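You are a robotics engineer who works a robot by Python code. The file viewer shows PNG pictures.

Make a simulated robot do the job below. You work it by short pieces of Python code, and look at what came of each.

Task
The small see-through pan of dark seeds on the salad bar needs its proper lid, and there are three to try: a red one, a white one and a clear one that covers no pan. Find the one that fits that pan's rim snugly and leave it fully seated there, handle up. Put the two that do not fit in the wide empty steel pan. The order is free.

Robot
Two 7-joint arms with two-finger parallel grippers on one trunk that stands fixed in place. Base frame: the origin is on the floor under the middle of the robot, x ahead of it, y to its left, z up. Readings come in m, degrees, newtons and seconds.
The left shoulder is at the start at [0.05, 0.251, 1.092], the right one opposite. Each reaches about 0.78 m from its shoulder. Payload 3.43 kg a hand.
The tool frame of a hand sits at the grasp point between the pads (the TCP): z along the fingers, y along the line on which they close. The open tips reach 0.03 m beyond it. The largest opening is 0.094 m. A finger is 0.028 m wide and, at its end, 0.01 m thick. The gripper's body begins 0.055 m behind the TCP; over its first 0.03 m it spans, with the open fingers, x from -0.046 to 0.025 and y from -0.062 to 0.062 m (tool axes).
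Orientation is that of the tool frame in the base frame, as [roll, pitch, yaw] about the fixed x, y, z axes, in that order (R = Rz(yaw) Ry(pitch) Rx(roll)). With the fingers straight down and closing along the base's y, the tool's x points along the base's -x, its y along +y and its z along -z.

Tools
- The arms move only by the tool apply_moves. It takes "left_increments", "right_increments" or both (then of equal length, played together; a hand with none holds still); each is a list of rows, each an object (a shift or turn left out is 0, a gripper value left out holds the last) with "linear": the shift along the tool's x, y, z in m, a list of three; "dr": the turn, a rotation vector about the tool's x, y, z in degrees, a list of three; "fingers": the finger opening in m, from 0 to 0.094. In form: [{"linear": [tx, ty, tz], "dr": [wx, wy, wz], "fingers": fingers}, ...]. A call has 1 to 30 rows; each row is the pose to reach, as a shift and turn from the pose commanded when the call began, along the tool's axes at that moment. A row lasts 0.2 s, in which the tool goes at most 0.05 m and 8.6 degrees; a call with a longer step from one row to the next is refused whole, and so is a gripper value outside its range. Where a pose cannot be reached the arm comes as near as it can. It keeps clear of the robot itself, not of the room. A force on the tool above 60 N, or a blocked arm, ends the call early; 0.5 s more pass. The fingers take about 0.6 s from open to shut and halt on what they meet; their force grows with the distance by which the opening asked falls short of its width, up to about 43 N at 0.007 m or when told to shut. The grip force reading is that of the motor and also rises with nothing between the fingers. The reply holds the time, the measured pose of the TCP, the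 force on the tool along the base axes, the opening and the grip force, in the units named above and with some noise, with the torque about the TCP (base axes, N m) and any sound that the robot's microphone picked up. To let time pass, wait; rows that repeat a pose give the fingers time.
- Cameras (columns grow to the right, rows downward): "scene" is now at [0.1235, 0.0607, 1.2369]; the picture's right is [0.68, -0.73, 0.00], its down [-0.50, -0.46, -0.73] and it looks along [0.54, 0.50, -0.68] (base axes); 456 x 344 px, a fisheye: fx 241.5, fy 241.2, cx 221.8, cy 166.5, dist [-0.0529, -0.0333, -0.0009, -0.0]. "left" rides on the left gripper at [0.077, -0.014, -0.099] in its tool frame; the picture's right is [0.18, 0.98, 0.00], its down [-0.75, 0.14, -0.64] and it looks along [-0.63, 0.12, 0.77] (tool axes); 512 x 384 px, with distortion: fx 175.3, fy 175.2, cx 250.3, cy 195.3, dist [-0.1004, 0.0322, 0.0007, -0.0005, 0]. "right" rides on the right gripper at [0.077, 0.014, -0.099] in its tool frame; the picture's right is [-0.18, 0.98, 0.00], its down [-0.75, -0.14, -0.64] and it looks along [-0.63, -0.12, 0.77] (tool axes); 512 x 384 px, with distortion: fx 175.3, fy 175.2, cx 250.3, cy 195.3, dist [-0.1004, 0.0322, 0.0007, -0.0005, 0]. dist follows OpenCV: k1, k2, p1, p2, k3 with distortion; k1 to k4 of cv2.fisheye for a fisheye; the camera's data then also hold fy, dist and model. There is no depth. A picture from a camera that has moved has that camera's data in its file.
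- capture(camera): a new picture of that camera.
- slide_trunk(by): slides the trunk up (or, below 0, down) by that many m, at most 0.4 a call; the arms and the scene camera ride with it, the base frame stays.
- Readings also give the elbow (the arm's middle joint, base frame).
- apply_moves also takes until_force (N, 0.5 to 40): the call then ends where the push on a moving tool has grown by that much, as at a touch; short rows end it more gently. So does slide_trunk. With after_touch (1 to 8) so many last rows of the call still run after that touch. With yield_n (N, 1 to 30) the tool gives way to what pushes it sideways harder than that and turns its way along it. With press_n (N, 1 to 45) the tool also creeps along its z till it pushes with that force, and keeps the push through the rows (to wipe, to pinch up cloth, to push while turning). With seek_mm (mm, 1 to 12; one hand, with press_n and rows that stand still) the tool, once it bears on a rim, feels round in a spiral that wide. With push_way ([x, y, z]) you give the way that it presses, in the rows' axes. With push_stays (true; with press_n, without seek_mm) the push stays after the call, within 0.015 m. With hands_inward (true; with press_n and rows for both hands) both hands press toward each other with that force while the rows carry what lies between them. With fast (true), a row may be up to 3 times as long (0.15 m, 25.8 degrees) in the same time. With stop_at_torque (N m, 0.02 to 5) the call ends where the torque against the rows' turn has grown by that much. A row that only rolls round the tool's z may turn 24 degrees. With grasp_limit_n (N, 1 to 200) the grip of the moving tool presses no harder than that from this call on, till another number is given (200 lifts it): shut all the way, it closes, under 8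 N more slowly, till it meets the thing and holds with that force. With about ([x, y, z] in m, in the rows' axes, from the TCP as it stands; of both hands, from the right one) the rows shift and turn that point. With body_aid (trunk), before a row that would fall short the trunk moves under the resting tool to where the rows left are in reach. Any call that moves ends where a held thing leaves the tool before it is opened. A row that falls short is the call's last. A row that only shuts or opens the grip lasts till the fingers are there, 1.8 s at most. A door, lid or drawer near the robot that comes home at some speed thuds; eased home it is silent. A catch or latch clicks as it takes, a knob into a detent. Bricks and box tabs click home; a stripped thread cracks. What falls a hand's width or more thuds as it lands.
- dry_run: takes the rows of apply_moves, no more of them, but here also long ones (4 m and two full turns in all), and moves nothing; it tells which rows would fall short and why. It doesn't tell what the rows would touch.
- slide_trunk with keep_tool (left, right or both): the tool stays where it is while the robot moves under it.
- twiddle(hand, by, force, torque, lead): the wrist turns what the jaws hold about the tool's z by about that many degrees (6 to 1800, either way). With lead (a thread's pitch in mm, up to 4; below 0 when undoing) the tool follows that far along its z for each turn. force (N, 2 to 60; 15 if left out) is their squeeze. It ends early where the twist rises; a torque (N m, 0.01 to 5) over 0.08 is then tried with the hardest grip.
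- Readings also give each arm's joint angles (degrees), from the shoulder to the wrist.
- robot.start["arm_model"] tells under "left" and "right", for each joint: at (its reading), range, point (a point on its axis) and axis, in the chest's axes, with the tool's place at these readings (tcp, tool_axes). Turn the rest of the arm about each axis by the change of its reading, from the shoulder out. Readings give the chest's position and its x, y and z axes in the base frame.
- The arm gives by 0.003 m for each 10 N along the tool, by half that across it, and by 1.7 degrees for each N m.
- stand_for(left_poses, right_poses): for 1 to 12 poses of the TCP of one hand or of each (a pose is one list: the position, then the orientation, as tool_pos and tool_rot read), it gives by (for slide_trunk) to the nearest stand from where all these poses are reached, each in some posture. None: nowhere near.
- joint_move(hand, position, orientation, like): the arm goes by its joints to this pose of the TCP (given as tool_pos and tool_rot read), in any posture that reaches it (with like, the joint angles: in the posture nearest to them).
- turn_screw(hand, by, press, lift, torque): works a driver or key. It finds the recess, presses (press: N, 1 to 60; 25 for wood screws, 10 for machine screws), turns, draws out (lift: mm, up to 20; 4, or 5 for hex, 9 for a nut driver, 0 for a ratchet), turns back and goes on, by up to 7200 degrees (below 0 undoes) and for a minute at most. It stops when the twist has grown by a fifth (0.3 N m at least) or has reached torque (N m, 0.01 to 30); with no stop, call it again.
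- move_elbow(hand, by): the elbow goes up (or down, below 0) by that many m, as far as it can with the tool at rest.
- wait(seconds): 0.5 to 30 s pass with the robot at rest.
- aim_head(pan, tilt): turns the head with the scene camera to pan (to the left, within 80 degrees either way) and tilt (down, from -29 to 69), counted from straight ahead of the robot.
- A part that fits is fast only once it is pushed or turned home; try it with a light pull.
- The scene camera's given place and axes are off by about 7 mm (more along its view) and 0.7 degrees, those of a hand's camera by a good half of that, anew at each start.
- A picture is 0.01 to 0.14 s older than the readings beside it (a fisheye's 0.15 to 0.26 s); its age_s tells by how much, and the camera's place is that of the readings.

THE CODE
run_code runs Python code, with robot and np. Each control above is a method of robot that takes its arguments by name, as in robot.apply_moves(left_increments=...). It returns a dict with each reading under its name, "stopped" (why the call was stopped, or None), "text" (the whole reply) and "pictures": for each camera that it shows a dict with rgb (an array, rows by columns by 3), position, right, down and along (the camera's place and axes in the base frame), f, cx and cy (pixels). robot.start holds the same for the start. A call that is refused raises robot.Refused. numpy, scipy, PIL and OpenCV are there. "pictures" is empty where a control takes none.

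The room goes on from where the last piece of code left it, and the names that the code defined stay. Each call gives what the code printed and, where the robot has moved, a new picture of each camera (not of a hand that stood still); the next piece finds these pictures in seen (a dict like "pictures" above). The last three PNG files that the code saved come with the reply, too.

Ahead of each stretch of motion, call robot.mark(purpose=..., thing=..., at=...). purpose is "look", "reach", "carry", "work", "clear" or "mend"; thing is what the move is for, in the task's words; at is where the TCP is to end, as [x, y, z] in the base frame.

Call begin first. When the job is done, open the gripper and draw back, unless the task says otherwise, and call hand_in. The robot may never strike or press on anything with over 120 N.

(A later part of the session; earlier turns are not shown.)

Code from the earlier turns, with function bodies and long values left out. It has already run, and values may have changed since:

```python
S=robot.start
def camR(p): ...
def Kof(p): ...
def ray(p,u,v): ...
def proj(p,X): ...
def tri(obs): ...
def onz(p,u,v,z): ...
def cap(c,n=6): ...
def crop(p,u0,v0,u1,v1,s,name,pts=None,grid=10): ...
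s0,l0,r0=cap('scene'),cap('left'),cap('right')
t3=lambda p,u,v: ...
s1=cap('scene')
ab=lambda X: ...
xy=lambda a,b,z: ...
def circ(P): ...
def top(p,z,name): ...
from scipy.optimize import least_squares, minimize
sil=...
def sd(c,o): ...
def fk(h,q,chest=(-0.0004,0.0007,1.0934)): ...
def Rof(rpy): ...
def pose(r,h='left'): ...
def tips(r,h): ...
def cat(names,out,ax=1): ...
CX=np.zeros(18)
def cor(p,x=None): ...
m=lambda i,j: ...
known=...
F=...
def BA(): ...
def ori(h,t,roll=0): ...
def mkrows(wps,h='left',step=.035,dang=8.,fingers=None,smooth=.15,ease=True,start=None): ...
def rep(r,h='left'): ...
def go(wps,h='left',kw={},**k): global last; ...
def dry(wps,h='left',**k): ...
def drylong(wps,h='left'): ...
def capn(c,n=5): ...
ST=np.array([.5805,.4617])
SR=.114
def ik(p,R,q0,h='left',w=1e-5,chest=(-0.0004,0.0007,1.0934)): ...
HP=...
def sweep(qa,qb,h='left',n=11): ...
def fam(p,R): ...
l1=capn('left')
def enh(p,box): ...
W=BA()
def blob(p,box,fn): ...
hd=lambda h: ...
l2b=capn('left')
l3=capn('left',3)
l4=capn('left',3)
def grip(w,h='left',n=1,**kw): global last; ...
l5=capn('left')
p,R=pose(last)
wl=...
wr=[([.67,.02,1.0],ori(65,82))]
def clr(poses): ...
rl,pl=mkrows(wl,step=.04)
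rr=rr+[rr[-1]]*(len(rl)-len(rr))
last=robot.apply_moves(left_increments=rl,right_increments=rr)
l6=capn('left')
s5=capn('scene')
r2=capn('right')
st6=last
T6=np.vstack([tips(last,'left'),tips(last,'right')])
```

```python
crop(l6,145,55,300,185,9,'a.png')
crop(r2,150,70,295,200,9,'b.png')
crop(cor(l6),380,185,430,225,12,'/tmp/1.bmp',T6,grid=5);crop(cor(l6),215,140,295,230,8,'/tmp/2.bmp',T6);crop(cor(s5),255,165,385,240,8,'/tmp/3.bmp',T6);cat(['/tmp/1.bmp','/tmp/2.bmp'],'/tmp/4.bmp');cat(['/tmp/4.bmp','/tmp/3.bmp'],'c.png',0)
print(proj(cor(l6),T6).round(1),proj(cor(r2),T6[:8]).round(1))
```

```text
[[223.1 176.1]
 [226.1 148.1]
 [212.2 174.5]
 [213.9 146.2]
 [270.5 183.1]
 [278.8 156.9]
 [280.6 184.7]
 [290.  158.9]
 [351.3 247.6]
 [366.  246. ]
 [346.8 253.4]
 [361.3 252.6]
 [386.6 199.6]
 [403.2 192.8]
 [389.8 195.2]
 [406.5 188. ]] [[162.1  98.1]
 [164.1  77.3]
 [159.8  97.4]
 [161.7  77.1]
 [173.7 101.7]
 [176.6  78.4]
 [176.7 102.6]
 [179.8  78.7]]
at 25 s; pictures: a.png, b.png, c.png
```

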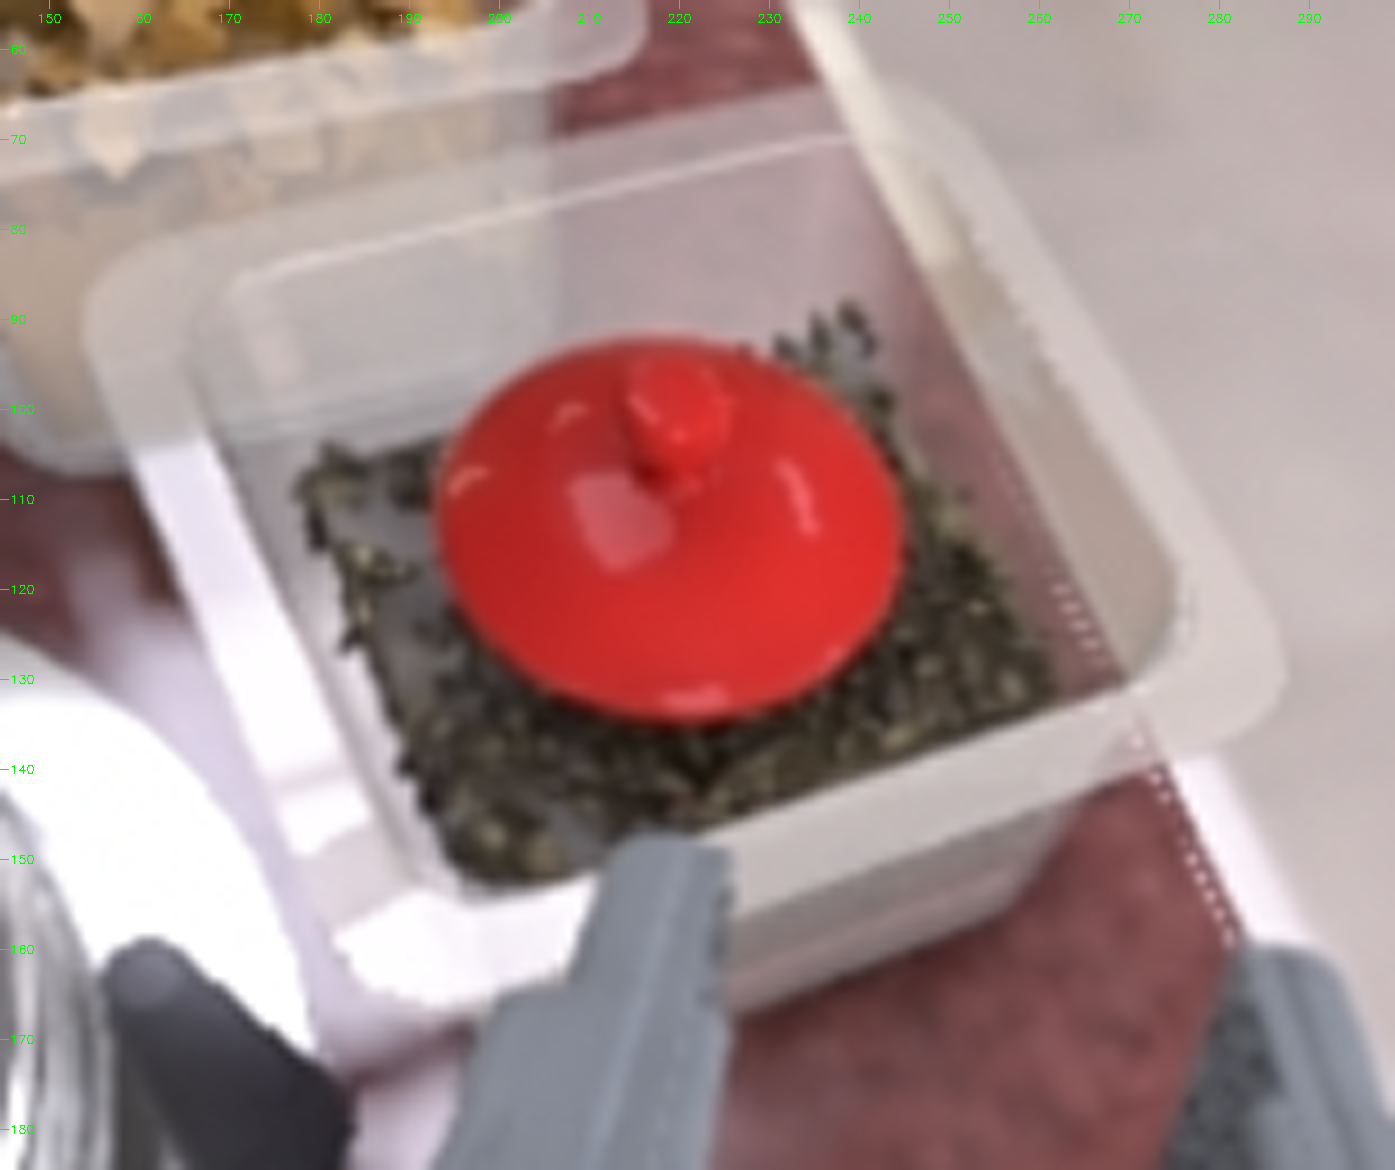

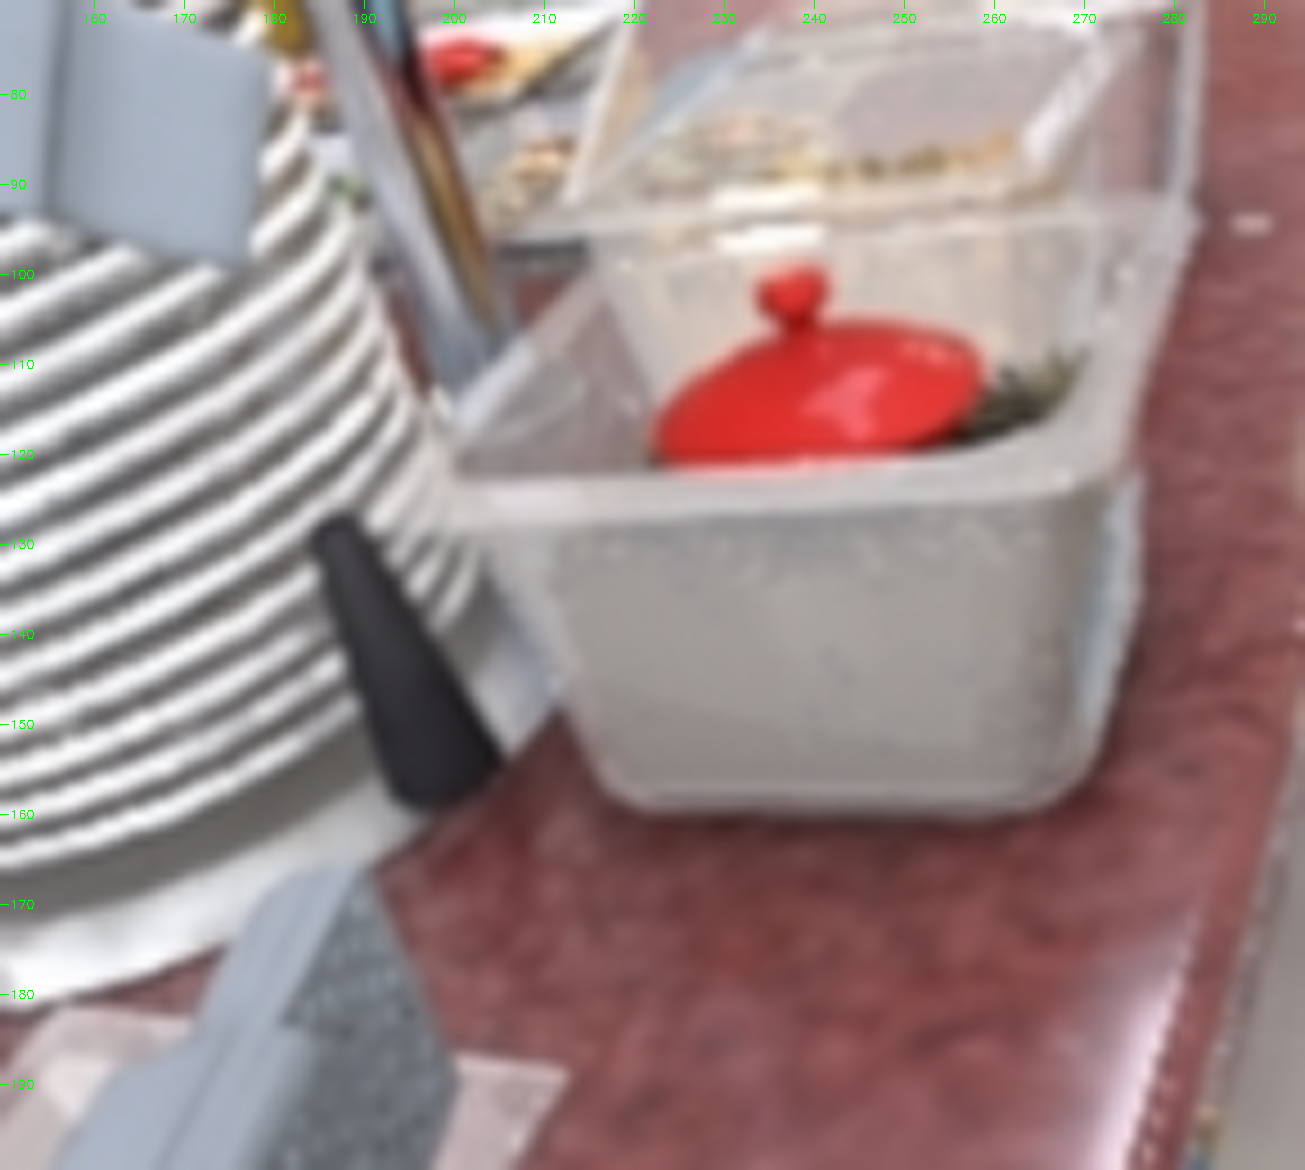

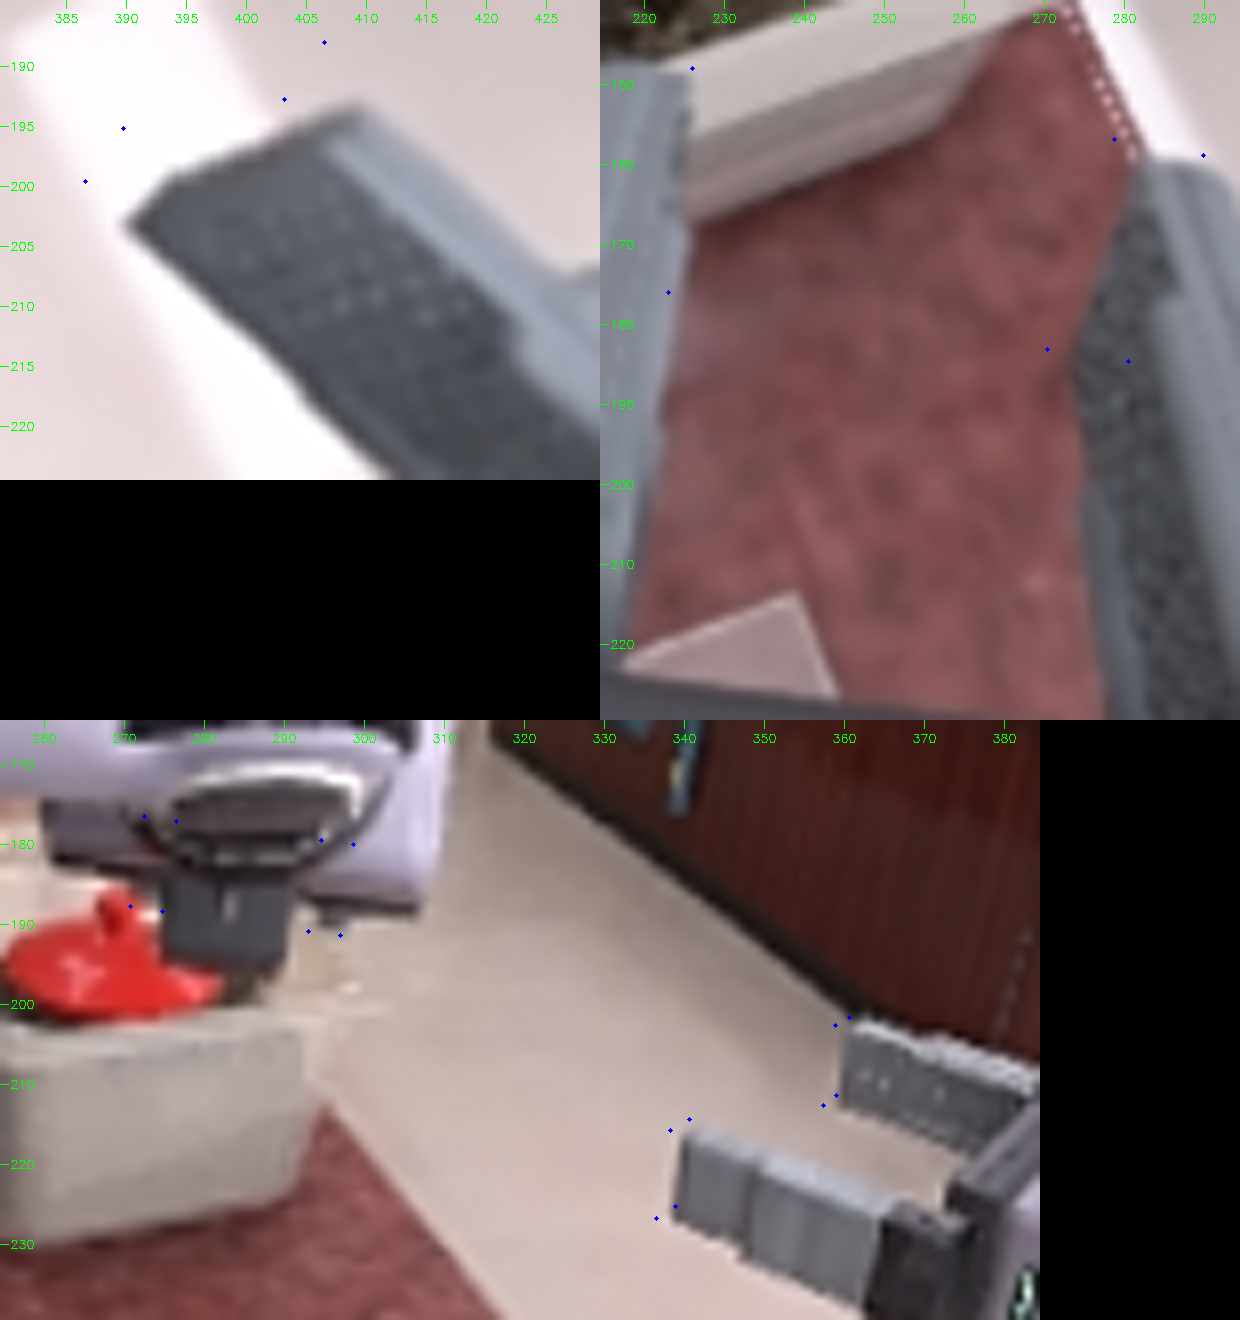

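```python
known+= [(l6,389.5,203,T6[12]),(l6,406.3,196.5,T6[13]),(l6,225.7,149,T6[1]),(l6,281.5,159.5,T6[5]),(l6,273,185,T6[4]),
(r2,176.8,99.3,T6[6]),(r2,180,78,T6[7]),(s5,338.5,226.5,T6[10]),(s5,339.8,216.7,T6[11]),(s5,359.3,212.3,T6[12]),(s5,360.5,203.2,T6[13])]
F['cFR']+=[(l6,239,213.3),(r2,213,188.6)]
F['cFL']+=[(r2,156,181.5),(l2b,301,39.6)]
F['cNL']+=[(l2b,325.3,209.5)];F['cNR']+=[(l2b,446.3,179)]
F['iFL']+=[(l2b,327.5,57.6)];F['iNL']+=[(l2b,343.3,192)];F['iFR']+=[(l2b,455.8,25.5)]
F['peg']=[(s0,275,101.7),(s1,238.5,207.5),(r0,394,205.5),(l6,160.5,162.5),(r2,186.7,127.8)]
F['rk']=[(s0,307.2,87),(s1,269.3,187.7),(l6,219.7,100.3),(r2,237.6,102.2)]
F['ot1']+=[(r2,231.5,32.5)]
F['hF']=[(l1,353.3,85),(s1,257.8,261),(r0,339.5,161.3),(s0,290.3,156.7),(l2b,405,83.3)]
F['hN']=[(l1,356.3,128.5),(s1,264.3,277.3),(s0,295.3,174),(l2b,404,146)]
F['hFb']=[(l1,344.7,88.5),(l2b,387.8,89.3),(s1,255.8,263.5)]
F['hNb']=[(l1,349,130),(l2b,389.5,147.5),(s1,262,280.7)]
F['wk2']=[(l2b,202,124.5),(l3,247.7,171.3),(l4,250,172)]
# tip geometry as unknowns
alltips=[(pose(st,h),st[h+'_grip_width']) for st in (S,st6) for h in('left','right')]
def loc(X):
    (p,R),w=min(alltips,key=lambda t:np.linalg.norm(X-t[0][0])); return p,R,R.T@(X-p)
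def BA():
    ks=list(F); X0=np.concatenate([tri(F[k])[0] for k in ks]); kn=[(p,u,v,*loc(X)) for p,u,v,X in known]
    def res(x):
        cache={}
        def c(p):
            if id(p) not in cache: cache[id(p)]=cor(p,x)
            return cache[id(p)]
        r=[x[:21]/np.array([5,5,8,.5,.5,.5]+[2.5,2.5,4,.3,.3,.3]*2+[2,2,2])]
        for p,u,v,P,R,l in kn: r.append((proj(c(p),P+R@(l+np.sign(l)*x[18:21]*1e-3))[0]-[u,v])/.8)
        for i,k in enumerate(ks):
            for p,u,v in F[k]: r.append((proj(c(p),x[21+3*i:24+3*i])[0]-[u,v])/.6)
        return np.concatenate(r)
    f=least_squares(res,np.r_[np.zeros(21),X0],loss='soft_l1',x_scale='jac'); CX[:]=f.x[:18]
    print(CX.reshape(3,6).round(2),f.x[18:21].round(2),'rms',np.sqrt(np.mean(f.fun**2)).round(2),'max',np.abs(f.fun).max().round(1))
    out={k:f.x[21+3*i:24+3*i] for i,k in enumerate(ks)}
    for k in ks: print(k,out[k].round(4),ab(out[k]))
    return out
W=BA()
# rim as rounded rectangle
rim_o=[(l6,*q) for q in [(165,80),(206,70.3),(234,64),(247,65.5),(253,72),(268,97),(284,122),(287.3,130),(283,135.5),(263,142.3),(230,155),(196,166),(187,164.7),(181,158),(171,134),(160,108),(153.7,91),(157,84)]]+[(r2,*q) for q in [(204,128.7),(225,127.5),(255,126),(270,123.5),(278,109),(281,100),(201,114.5),(212,102)]]+[(s0,*q) for q in[(300,103.7),(330,105),(333,96),(324,85.5),(312,79.8)]]
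rim_i=[(l6,*q) for q in [(175,84.5),(206,76.7),(236,70),(251,78),(262,96),(275,119),(273,128.5),(255,136),(225,146.5),(200,154.3),(187,146),(167,102)]]+[(r2,*q) for q in [(205,122.3),(225,122),(250,120.3),(264,117)]]+[(s0,*q) for q in[(300,99.8),(320,101),(333,101.5)]]
def sdrr(P,c,th,ha,hb,r):
    d=P[:2]-c; u=abs(d@hd(th)[:2])-ha+r; v=abs(d@hd(th+90)[:2])-hb+r
    return np.hypot(max(u,0),max(v,0))+min(max(u,v),0)-r
def onzf(p,u,v,z):
    o,d=ray(p,u,v); return o+d*(z-o[2])/d[2]
def fitrim():
    ro=[(cor(p),u,v) for p,u,v in rim_o]; ri=[(cor(p),u,v) for p,u,v in rim_i]; wt={'left':1,'right':.4,'scene':.3}
    f=least_squares(lambda x:[1e3*wt[o[0]['name']]*sdrr(onzf(*o,x[2]),x[:2],x[3],x[4],x[5],x[6]) for o in ro]+[1e3*wt[o[0]['name']]*sdrr(onzf(*o,x[2]),x[:2],x[3],x[4]-x[7],x[5]-x[7],x[8]) for o in ri],[.775,.31,.95,45,.088,.081,.018,.013,.015],loss='soft_l1',x_scale='jac')
    print('rim',f.x.round(4),ab(f.x[:3]),f.fun.round(1)); return f.x
PAN=fitrim()
sil+= [t3(l6,*q) for q in[(130,72),(250,205),(350,322),(420,410),(50,779),(200,769)]]+[t3(r2,*q) for q in[(473,45),(500,122),(528,200),(580,335),(270,335),(340,430)]]
sil2=[(cor(p),u,v) for i,(p,u,v) in enumerate(sil) if i not in(12,16)]
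f=least_squares(lambda x:[sd(x[:2],o)[0]-x[2] for o in sil2],[.585,.465,.12]); print('stack',f.x,f.fun.round(3),[round(sd(f.x[:2],o)[1],2) for o in sil2[-12:]])
```

```text
[[ 5.08 -5.97  6.13 -0.84  0.42 -0.72]
 [-0.3   2.47 -3.14  0.    0.07  0.04]
 [ 2.2  -0.92 -3.24 -0.43 -0.13 -0.29]] [-0.71  0.88 -2.22] rms 1.03 max 5.6
cNL [0.411  0.2004 0.8547] [ 0.4323 -0.1489  0.8547]
cFL [0.5343 0.3227 0.8546] [ 0.606  -0.1496  0.8546]
cNR [0.5235 0.0859 0.8561] [ 0.4309 -0.3094  0.8561]
cFR [0.647  0.2074 0.8554] [ 0.6041 -0.3109  0.8554]
iNL [0.4383 0.1987 0.8604] [ 0.4504 -0.1694  0.8604]
iFL [0.5327 0.2935 0.8617] [ 0.5842 -0.1691  0.8617]
iNR [0.5224 0.1133 0.8608] [ 0.4495 -0.2893  0.8608]
wk [0.4032 0.3013 0.8897] [ 0.4981 -0.0721  0.8897]
stNR [0.3994 0.543  0.9054] [0.6664 0.1015 0.9054]
stFR [0.5921 0.7481 0.8986] [0.9476 0.1103 0.8986]
ot1 [0.8259 0.3926 1.0742] [ 0.8616 -0.3064  1.0742]
peg [0.6548 0.3472 0.9348] [ 0.7085 -0.2175  0.9348]
iFR [0.6162 0.2079 0.862 ] [ 0.5827 -0.2887  0.862 ]
hF [0.5481 0.2228 0.8777] [ 0.5451 -0.23    0.8777]
hN [0.5067 0.1841 0.8783] [ 0.4885 -0.2281  0.8783]
rk [0.7761 0.3096 0.9605] [ 0.7677 -0.3298  0.9605]
hFb [0.545  0.2261 0.8647] [ 0.5452 -0.2255  0.8647]
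hNb [0.5036 0.1866 0.8659] [ 0.488  -0.2241  0.8659]
wk2 [0.418  0.3539 0.8941] [ 0.5458 -0.0453  0.8941]
rim [7.73000e-01 3.05700e-01 9.50100e-01 4.87726e+01 8.13000e-02 8.69000e-02
 2.05000e-02 1.38000e-02 2.33000e-02] [ 0.7628 -0.3305  0.9501] [ 0.5 -0.3 -0.2 -2.6 -2.5 -3.2 -1.6  1.4  0.9 -0.1  0.8 -0.9 -0.2 -0.2
 -0.2  0.3  0.1 -0.1  1.6  1.6  1.5  2.1  1.5  1.2 -0.5  1.1  0.8  0.5
 -1.5  0.1  3.7  0.1 -0.1  0.3  1.3  1.5  0.9  0.2 -0.6 -0.7  0.1 -0.5
  1.  -3.5 -1.9 -2.2 -1.1 -1.8 -1.5 -1.1]
stack [0.58396549 0.46429385 0.11276065] [-0.001 -0.001 -0.     0.001 -0.001  0.004 -0.001 -0.001  0.    -0.001
 -0.001  0.     0.004  0.001 -0.001 -0.     0.     0.001  0.001 -0.001
  0.002  0.003  0.    -0.002 -0.004 -0.004  0.001] [np.float64(1.06), np.float64(1.03), np.float64(0.98), np.float64(0.91), np.float64(0.96), np.float64(0.91), np.float64(1.13), np.float64(1.09), np.float64(1.04), np.float64(0.93), np.float64(1.02), np.float64(0.94)]
at 25 s; pictures: none, as the robot has not moved
```

```python
ST=np.array([.584,.4643]);SR=.116
SH=np.array([.0496,.252,1.0935])
def armclr(P,R):
    w=P-.19*R[:,2]; d=w-SH; D=np.linalg.norm(d); u=d/D; l1,l2=.2982,.2887
    a=(l1*l1-l2*l2+D*D)/(2*D); hh=np.sqrt(max(l1*l1-a*a,0)); n=np.cross([0,0,1],u); n/=np.linalg.norm(n)
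    e=SH+a*u+hh*n; seg=np.linspace(e,w,30); H=P+HP@R.T
    return round(D,3),round(np.linalg.norm(seg[:,:2]-ST,axis=1).min()-SR-.045,3),round(np.linalg.norm(H[:,:2]-ST,axis=1).min()-SR,3)
Rr_=ori(29,58); KN=np.array([-.007,0,.021])
gr=W['rk']-Rr_@KN; print(gr)
wp=[([.70,.245,1.045],ori(25,57)),(gr+[-.004,-.003,.035],Rr_)]
rows,ps=mkrows(wp,step=.025); print(np.array([armclr(*x) for x in ps]))
dry(wp+[(gr,Rr_)])
```

```text
[0.76377066 0.30281359 0.97759413]
[[0.459 0.094 0.077]
 [0.478 0.089 0.074]
 [0.498 0.085 0.071]
 [0.517 0.081 0.068]
 [0.532 0.074 0.062]
 [0.547 0.067 0.058]
 [0.561 0.063 0.054]
 [0.57  0.061 0.051]]
7 every row is in reach
at 25 s; pictures: scene
```

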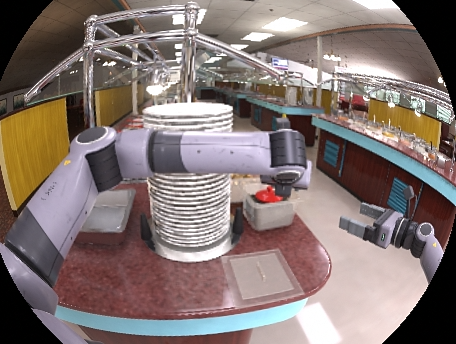

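```python
robot.mark(purpose='reach',thing='red lid',at=gr.tolist())
go(wp,step=.025)
l7=capn('left',8); r3=capn('right',8); st7=last; T7=tips(last,'left')
def rrpts(c,th,ha,hb,r,z,n=6):
    P=[]
    for k,(sa,sb) in enumerate([(1,1),(-1,1),(-1,-1),(1,-1)]):
        for t in np.linspace(0,90,3): P.append(np.r_[c[:2],z]+sa*(ha-r)*hd(th)+sb*(hb-r)*hd(th+90)+r*hd(th+90*k+t))
    Q=list(P)
    for k in range(4): Q+=list(np.linspace(P[3*k+2],P[(3*k+3)%12],n)[1:-1])
    return np.array(Q)
def panpts(): return np.vstack([rrpts(PAN,PAN[3],PAN[4],PAN[5],PAN[6],PAN[2]),rrpts(PAN,PAN[3],PAN[4]-PAN[7],PAN[5]-PAN[7],PAN[8],PAN[2])])
crop(cor(l7),130,70,370,260,6,'a.png',np.vstack([panpts(),W['rk']]))
crop(cor(r3),160,40,300,165,9,'b.png',np.vstack([panpts(),W['rk'],T7]))
```

```text
stop None {'t': 27.2, 'tool_pos': [0.7596, 0.3004, 1.0146], 'tool_rot': [179.3, -58.2, 29.3], 'force': [0.1, -0.4, 0.5], 'moment': [0.01, 0.01, 0.03], 'grip_width': 0.0446, 'grasp_force': 0.1, 'joint angles': [95.4, 14.8, -100.3, 36.5, 48.9, -55.8, -112.8], 'elbow': [0.3441, 0.3101, 1.1167], "left joints allow a turn about the tool's z of": [60.0, -300.0], 'chest position': [-0.0004, 0.0007, 1.0937]}
["left joints allow a turn about the tool's z of: [60.0, -300.0]"]
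at 27 s; pictures: scene, left, a.png, b.png
```

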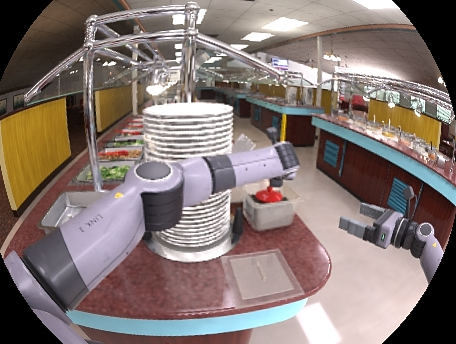

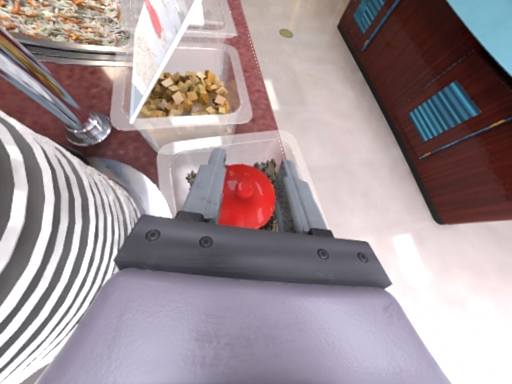

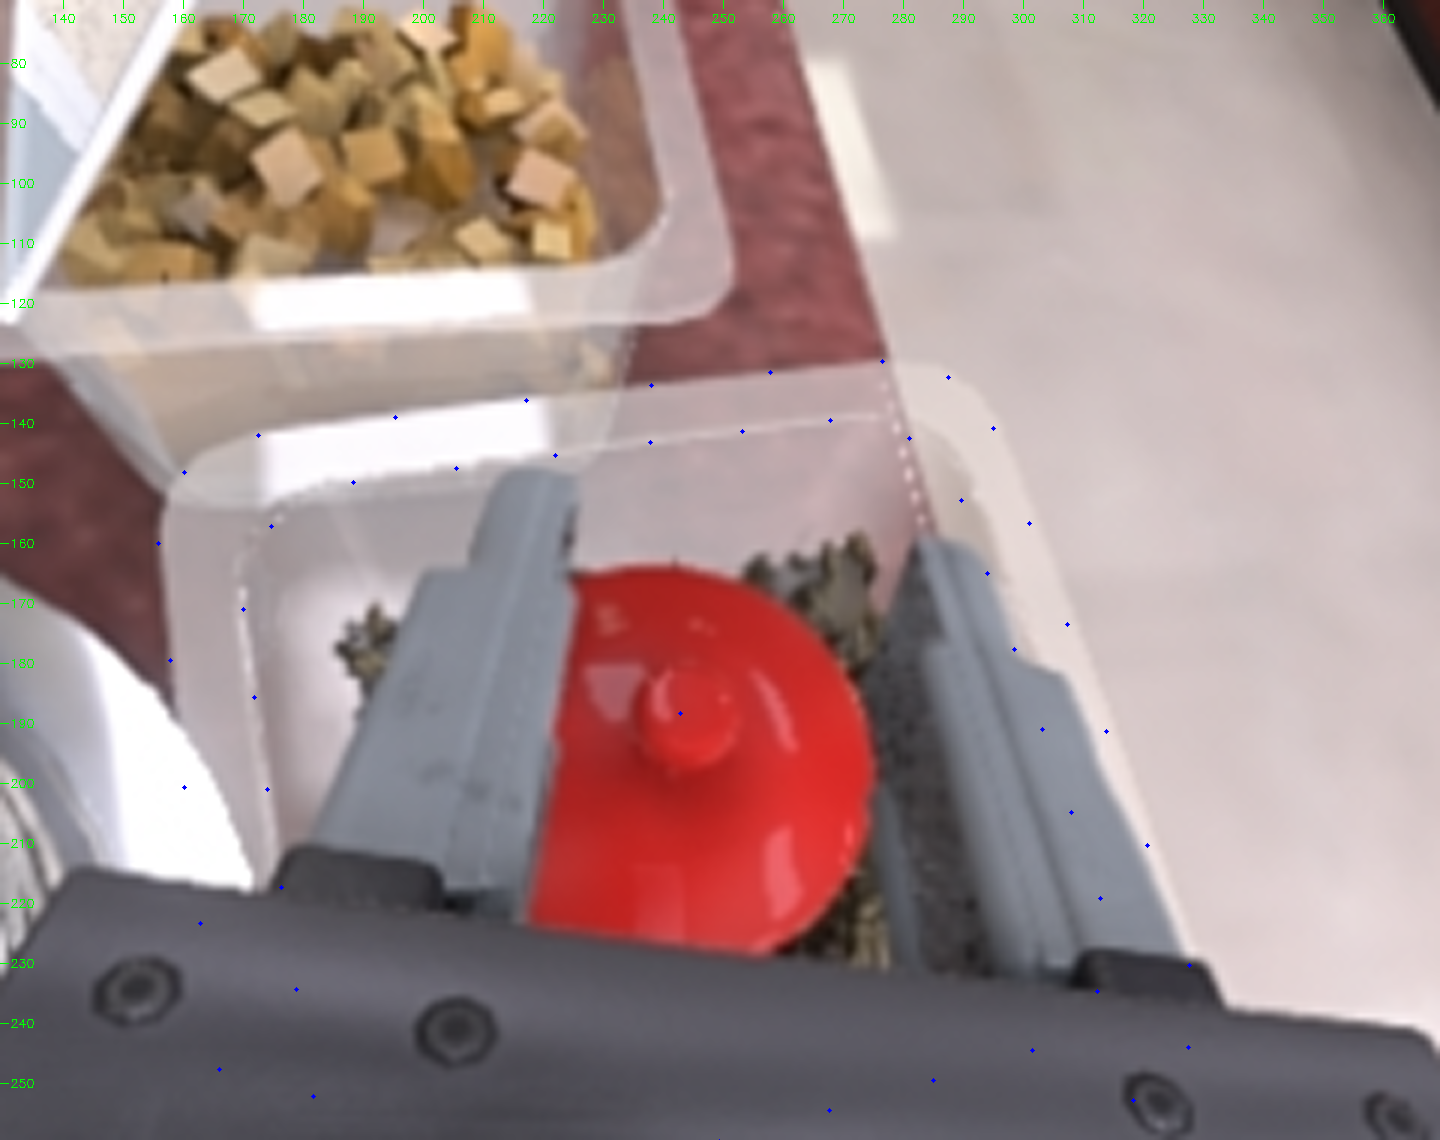

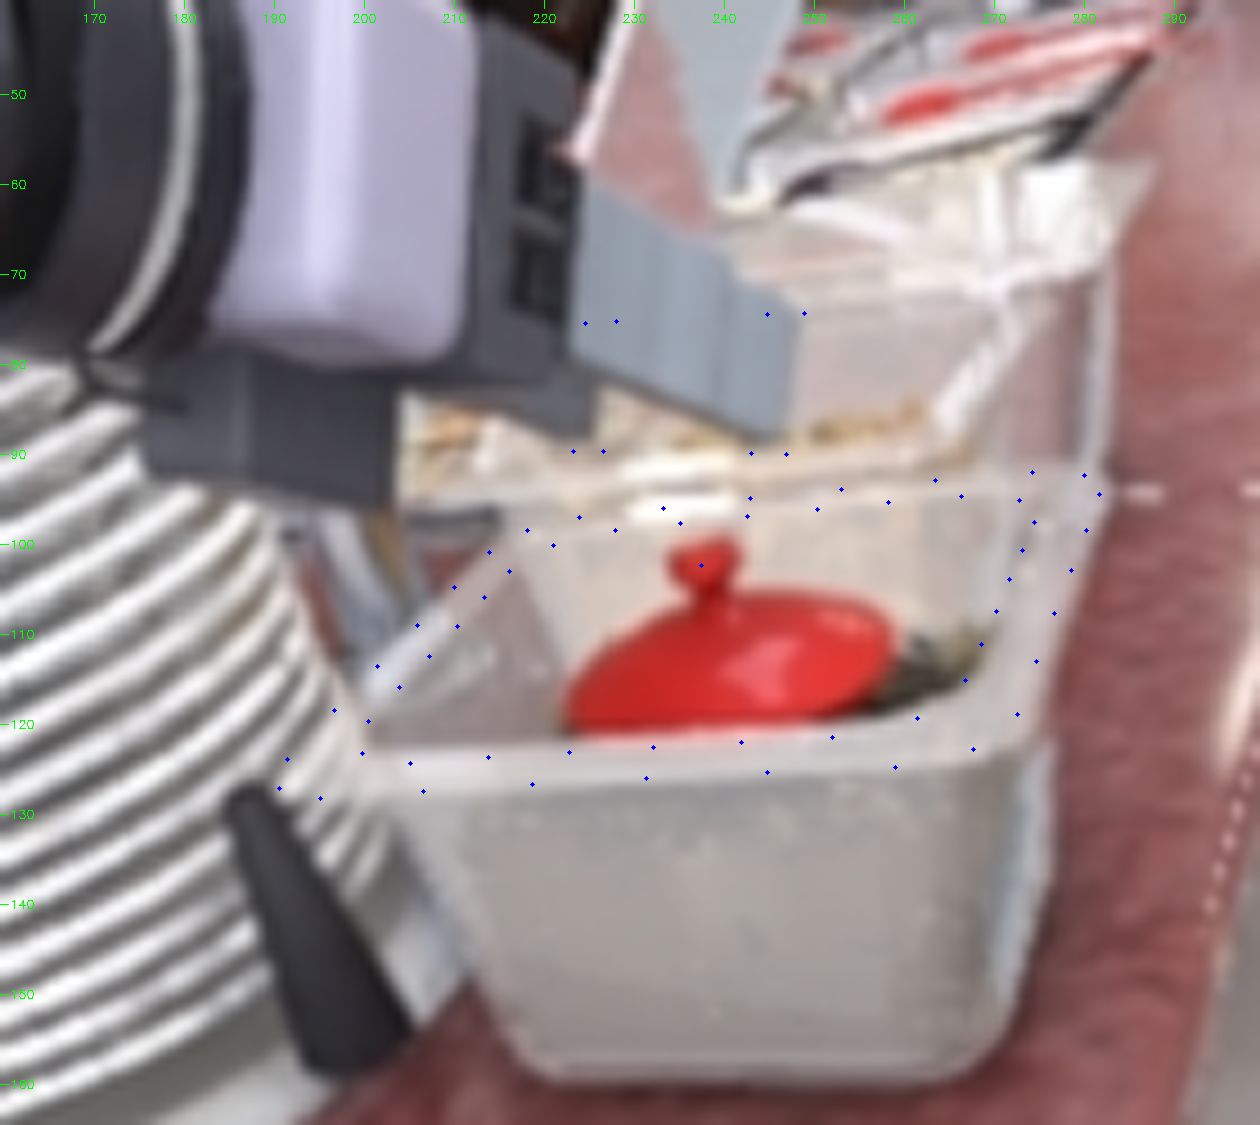

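```python
k=onz(cor(l7),244,189,.9605); print(k)
gr=(k+W['rk'])/2-Rr_@KN-[0,0,.001]
go([(gr,Rr_)],step=.006,kw=dict(until_force=3))
l8=capn('left',3); r4=capn('right',3)
u,v=proj(cor(l8),k)[0].round().astype(int); px=l8['rgb'][v,u]; print(u,v,px)
crop(cor(l8),170,100,330,240,5,'/tmp/1.bmp',[k]);crop(cor(r4),185,60,285,148,8,'/tmp/2.bmp',[k]);cat(['/tmp/1.bmp','/tmp/2.bmp'],'a.png')
```

```text
[0.7763 0.3084 0.9605]
stop None {'t': 29.2, 'tool_pos': [0.7631, 0.302, 0.9779], 'tool_rot': [-179.8, -58.2, 29.0], 'force': [-0.8, -0.1, -0.5], 'moment': [-0.01, 0.01, -0.01], 'grip_width': 0.0446, 'grasp_force': 0.1, 'joint angles': [91.3, 12.8, -100.8, 32.4, 46.7, -52.8, -111.0], 'elbow': [0.3439, 0.301, 1.0965], "left joints allow a turn about the tool's z of": [60.0, -300.0], 'chest position': [-0.0004, 0.0007, 1.0937]}
["left joints allow a turn about the tool's z of: [60.0, -300.0]"]
249 178 [148  40  40]
at 29 s; pictures: scene, left, a.png
```

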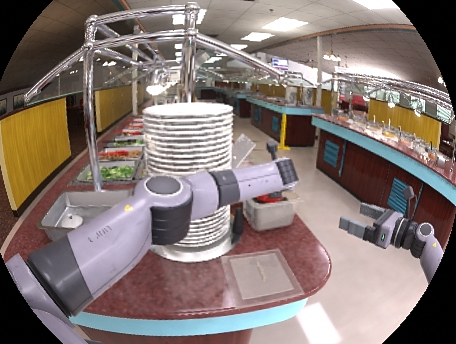

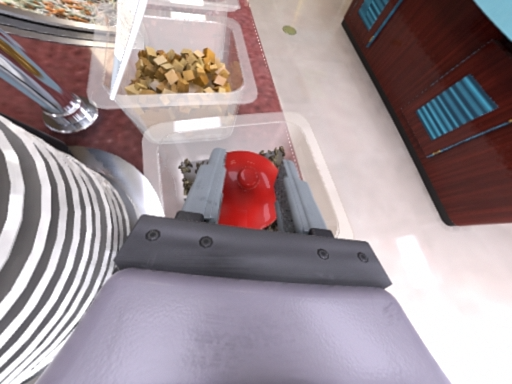

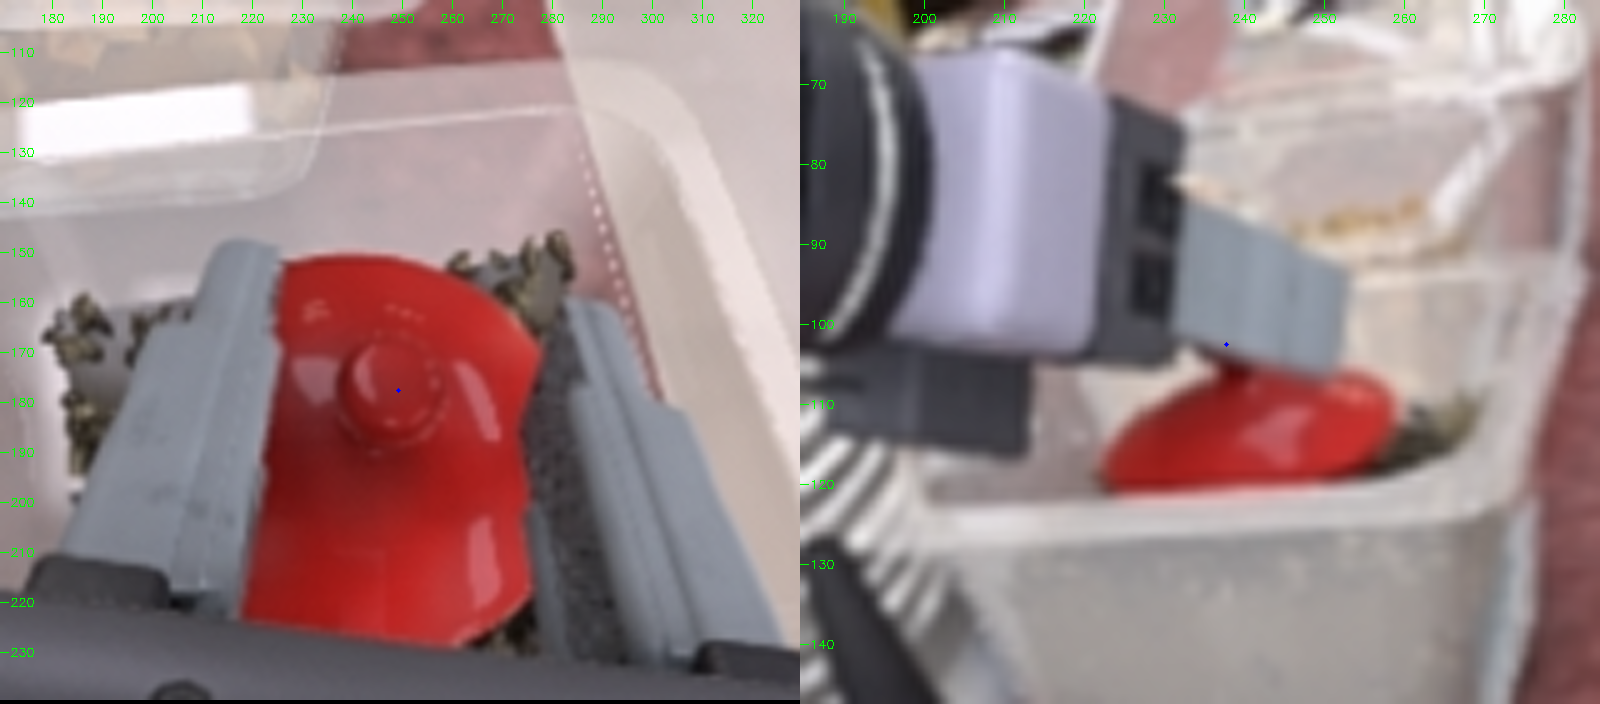

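```python
p,R=pose(last)
last=robot.apply_moves(left_increments=[{'linear':(R.T@[0,0,-.0015]).tolist(),'fingers':0.0}],grasp_limit_n=25); rep(last)
grd=pose(last)
if .012<last['left_grip_width']<.024 and last['left_grasp_force']>15:
    tr=xy(.81,.215,.915)
    robot.mark(purpose='carry',thing='red lid',at=tr.tolist())
    go([(grd[0]+[-.002,-.001,.06],Rr_)],step=.012)
    l9=capn('left',3); r5=capn('right',3)
    crop(cor(l9),150,100,350,240,4,'/tmp/1.bmp',panpts());crop(cor(r5),180,30,290,165,7,'/tmp/2.bmp');cat(['/tmp/1.bmp','/tmp/2.bmp'],'a.png')
```

```text
stop None {'t': 30.4, 'tool_pos': [0.764, 0.301, 0.9765], 'tool_rot': [-179.6, -57.8, 28.9], 'force': [0.9, 0.3, 0.4], 'moment': [0.04, 0.0, 0.0], 'grip_width': 0.0206, 'grasp_force': 0.2, 'joint angles': [91.2, 12.5, -100.5, 31.7, 47.2, -52.7, -111.7], 'elbow': [0.3438, 0.2981, 1.0934], "left joints allow a turn about the tool's z of": [60.0, -300.0], 'chest position': [-0.0004, 0.0007, 1.0937]}
["left joints allow a turn about the tool's z of: [60.0, -300.0]"]
at 30 s; pictures: scene, left
```

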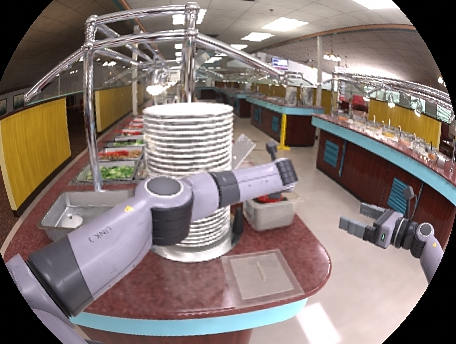

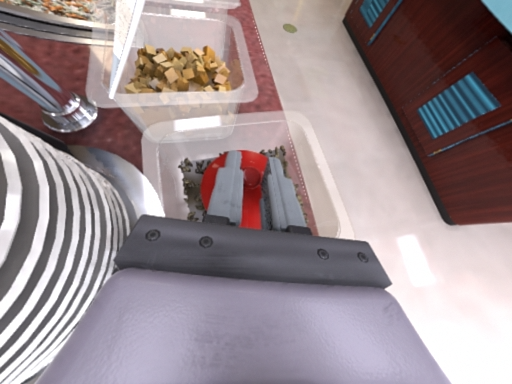

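```python
def now():
    global last
    last=robot.capture(camera='left'); return last
now(); rep(last)
grd=pose(last)
tr=xy(.81,.215,.915)
if .012<last['left_grip_width']<.024 and last['left_grasp_force']>15:
    robot.mark(purpose='carry',thing='red lid',at=tr.tolist())
    go([(grd[0]+[-.002,-.001,.06],Rr_)],step=.012)
    l9=capn('left',3); r5=capn('right',3)
    crop(cor(l9),150,100,350,240,4,'/tmp/1.bmp',panpts());crop(cor(r5),180,30,290,165,7,'/tmp/2.bmp');cat(['/tmp/1.bmp','/tmp/2.bmp'],'a.png')
```

```text
stop None {}
['taken']
Traceback (most recent call last):
  File "code29", line 6, in <module>
    grd=pose(last)
  File "code6", line 3, in pose
    def pose(r,h='left'): return np.array(r[h+'_tool_pos']),Rof(r[h+'_tool_rot'])
                                          ~^^^^^^^^^^^^^^^
KeyError: 'left_tool_pos'
at 30 s; pictures: none, as the robot has not moved
```

```python
last=robot.wait(seconds=.5); rep(last)
grd=pose(last)
tr=xy(.81,.215,.915)
if .012<last['left_grip_width']<.024 and last['left_grasp_force']>15:
    robot.mark(purpose='carry',thing='red lid',at=tr.tolist())
    go([(grd[0]+[-.002,-.001,.06],Rr_)],step=.012)
    l9=capn('left',3); r5=capn('right',3)
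    crop(cor(l9),150,100,350,240,4,'/tmp/1.bmp',panpts());crop(cor(r5),180,30,290,165,7,'/tmp/2.bmp');cat(['/tmp/1.bmp','/tmp/2.bmp'],'a.png')
```

```text
stop None {'t': 30.9, 'tool_pos': [0.7641, 0.3011, 0.9764], 'tool_rot': [-179.7, -57.8, 28.8], 'force': [0.0, -1.3, 0.0], 'mean force': [-0.32, -0.1, -0.06], 'moment': [0.01, -0.02, 0.0], 'grip_width': 0.0186, 'grasp_force': 25.4, 'joint angles': [91.2, 12.5, -100.5, 31.6, 47.2, -52.7, -111.8], 'elbow': [0.3458, 0.2959, 1.0955], 'chest position': [-0.0004, 0.0007, 1.0937]}
stop None {'t': 32.7, 'tool_pos': [0.761, 0.3006, 1.0351], 'tool_rot': [-179.5, -58.1, 28.6], 'force': [0.6, 0.2, -0.9], 'moment': [-0.02, 0.02, 0.01], 'grip_width': 0.0186, 'grasp_force': 25.3, 'joint angles': [96.4, 13.0, -97.6, 32.6, 49.1, -57.1, -117.0], 'elbow': [0.3404, 0.2974, 1.1207], "left joints allow a turn about the tool's z of": [60.0, -300.0], 'chest position': [-0.0004, 0.0007, 1.0937]}
["left joints allow a turn about the tool's z of: [60.0, -300.0]"]
at 33 s; pictures: scene, left, a.png
```

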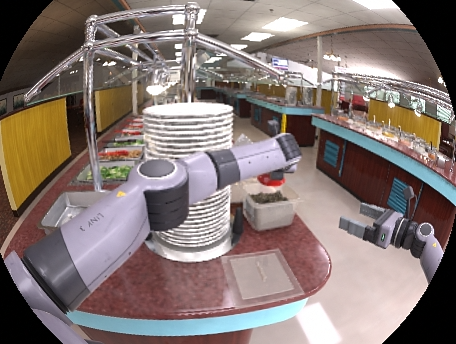

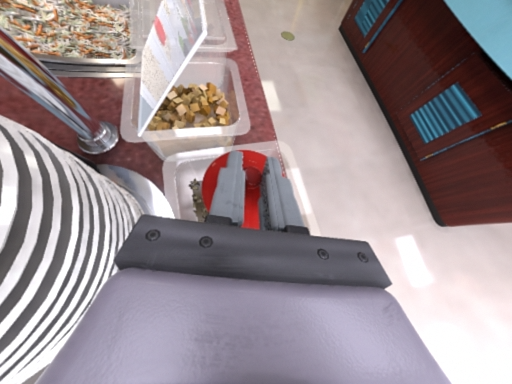

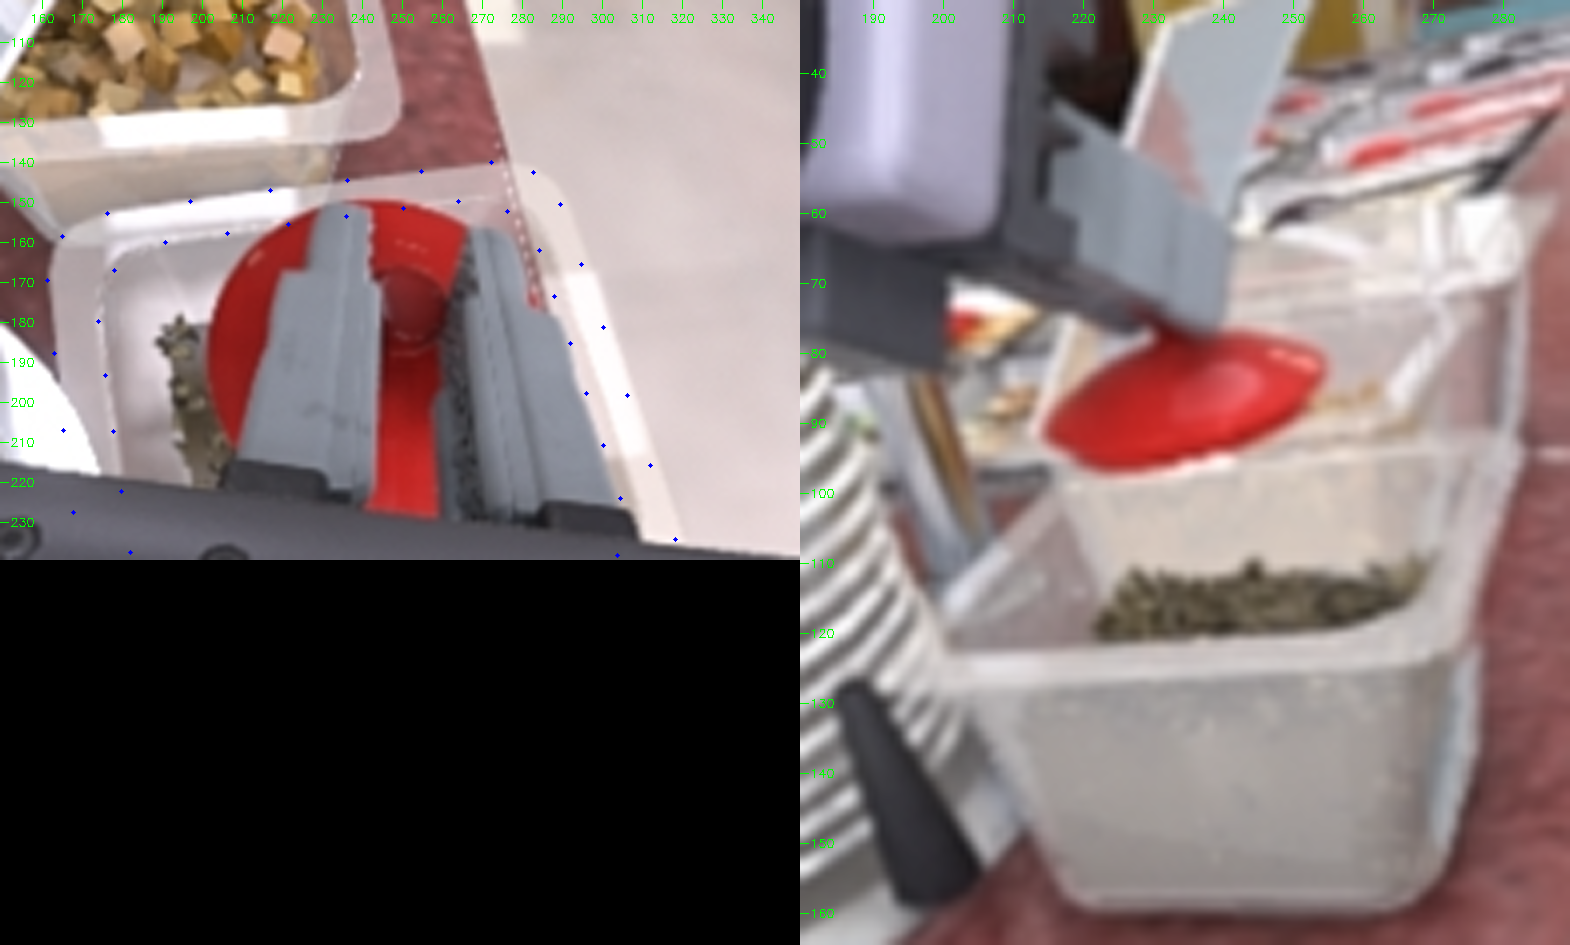

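```python
Rs_=ori(60,58)
wc=[([.70,.245,1.045],ori(25,57)),([.62,.21,1.05],ori(18,53)),([.45,.24,1.05],ori(20,38)),(xy(.505,0,1.04),ori(36,33)),(xy(.6,.16,1.02),ori(54,45)),(xy(.80,.213,.985),Rs_)]
rows,ps=mkrows(wc,step=.038); C=np.array([armclr(*x) for x in ps]); print(len(rows),C.min(0))
d=robot.dry_run(left_increments=rows)['text']; print(d)
if d.startswith('every') and C[:,2].min()>.04:
    go(wc,step=.038)
    l10=capn('left',3); s6=capn('scene',3)
    crop(cor(s6),0,120,200,280,6,'b.png')
```

```text
25 [0.243 0.065 0.055]
every row is in reach
stop None {'t': 38.2, 'tool_pos': [0.4124, 0.7165, 0.9845], 'tool_rot': [179.9, -57.9, 60.3], 'force': [0.1, 0.8, -0.9], 'moment': [0.02, -0.03, -0.01], 'grip_width': 0.0186, 'grasp_force': 25.1, 'joint angles': [106.0, 94.8, -106.2, 93.1, 34.8, -63.7, -107.7], 'elbow': [0.046, 0.548, 1.0873], "left joints allow a turn about the tool's z of": [60.0, -280.0], 'chest position': [-0.0002, 0.0001, 1.0927]}
["left joints allow a turn about the tool's z of: [60.0, -280.0]"]
at 38 s; pictures: scene, left, b.png
```

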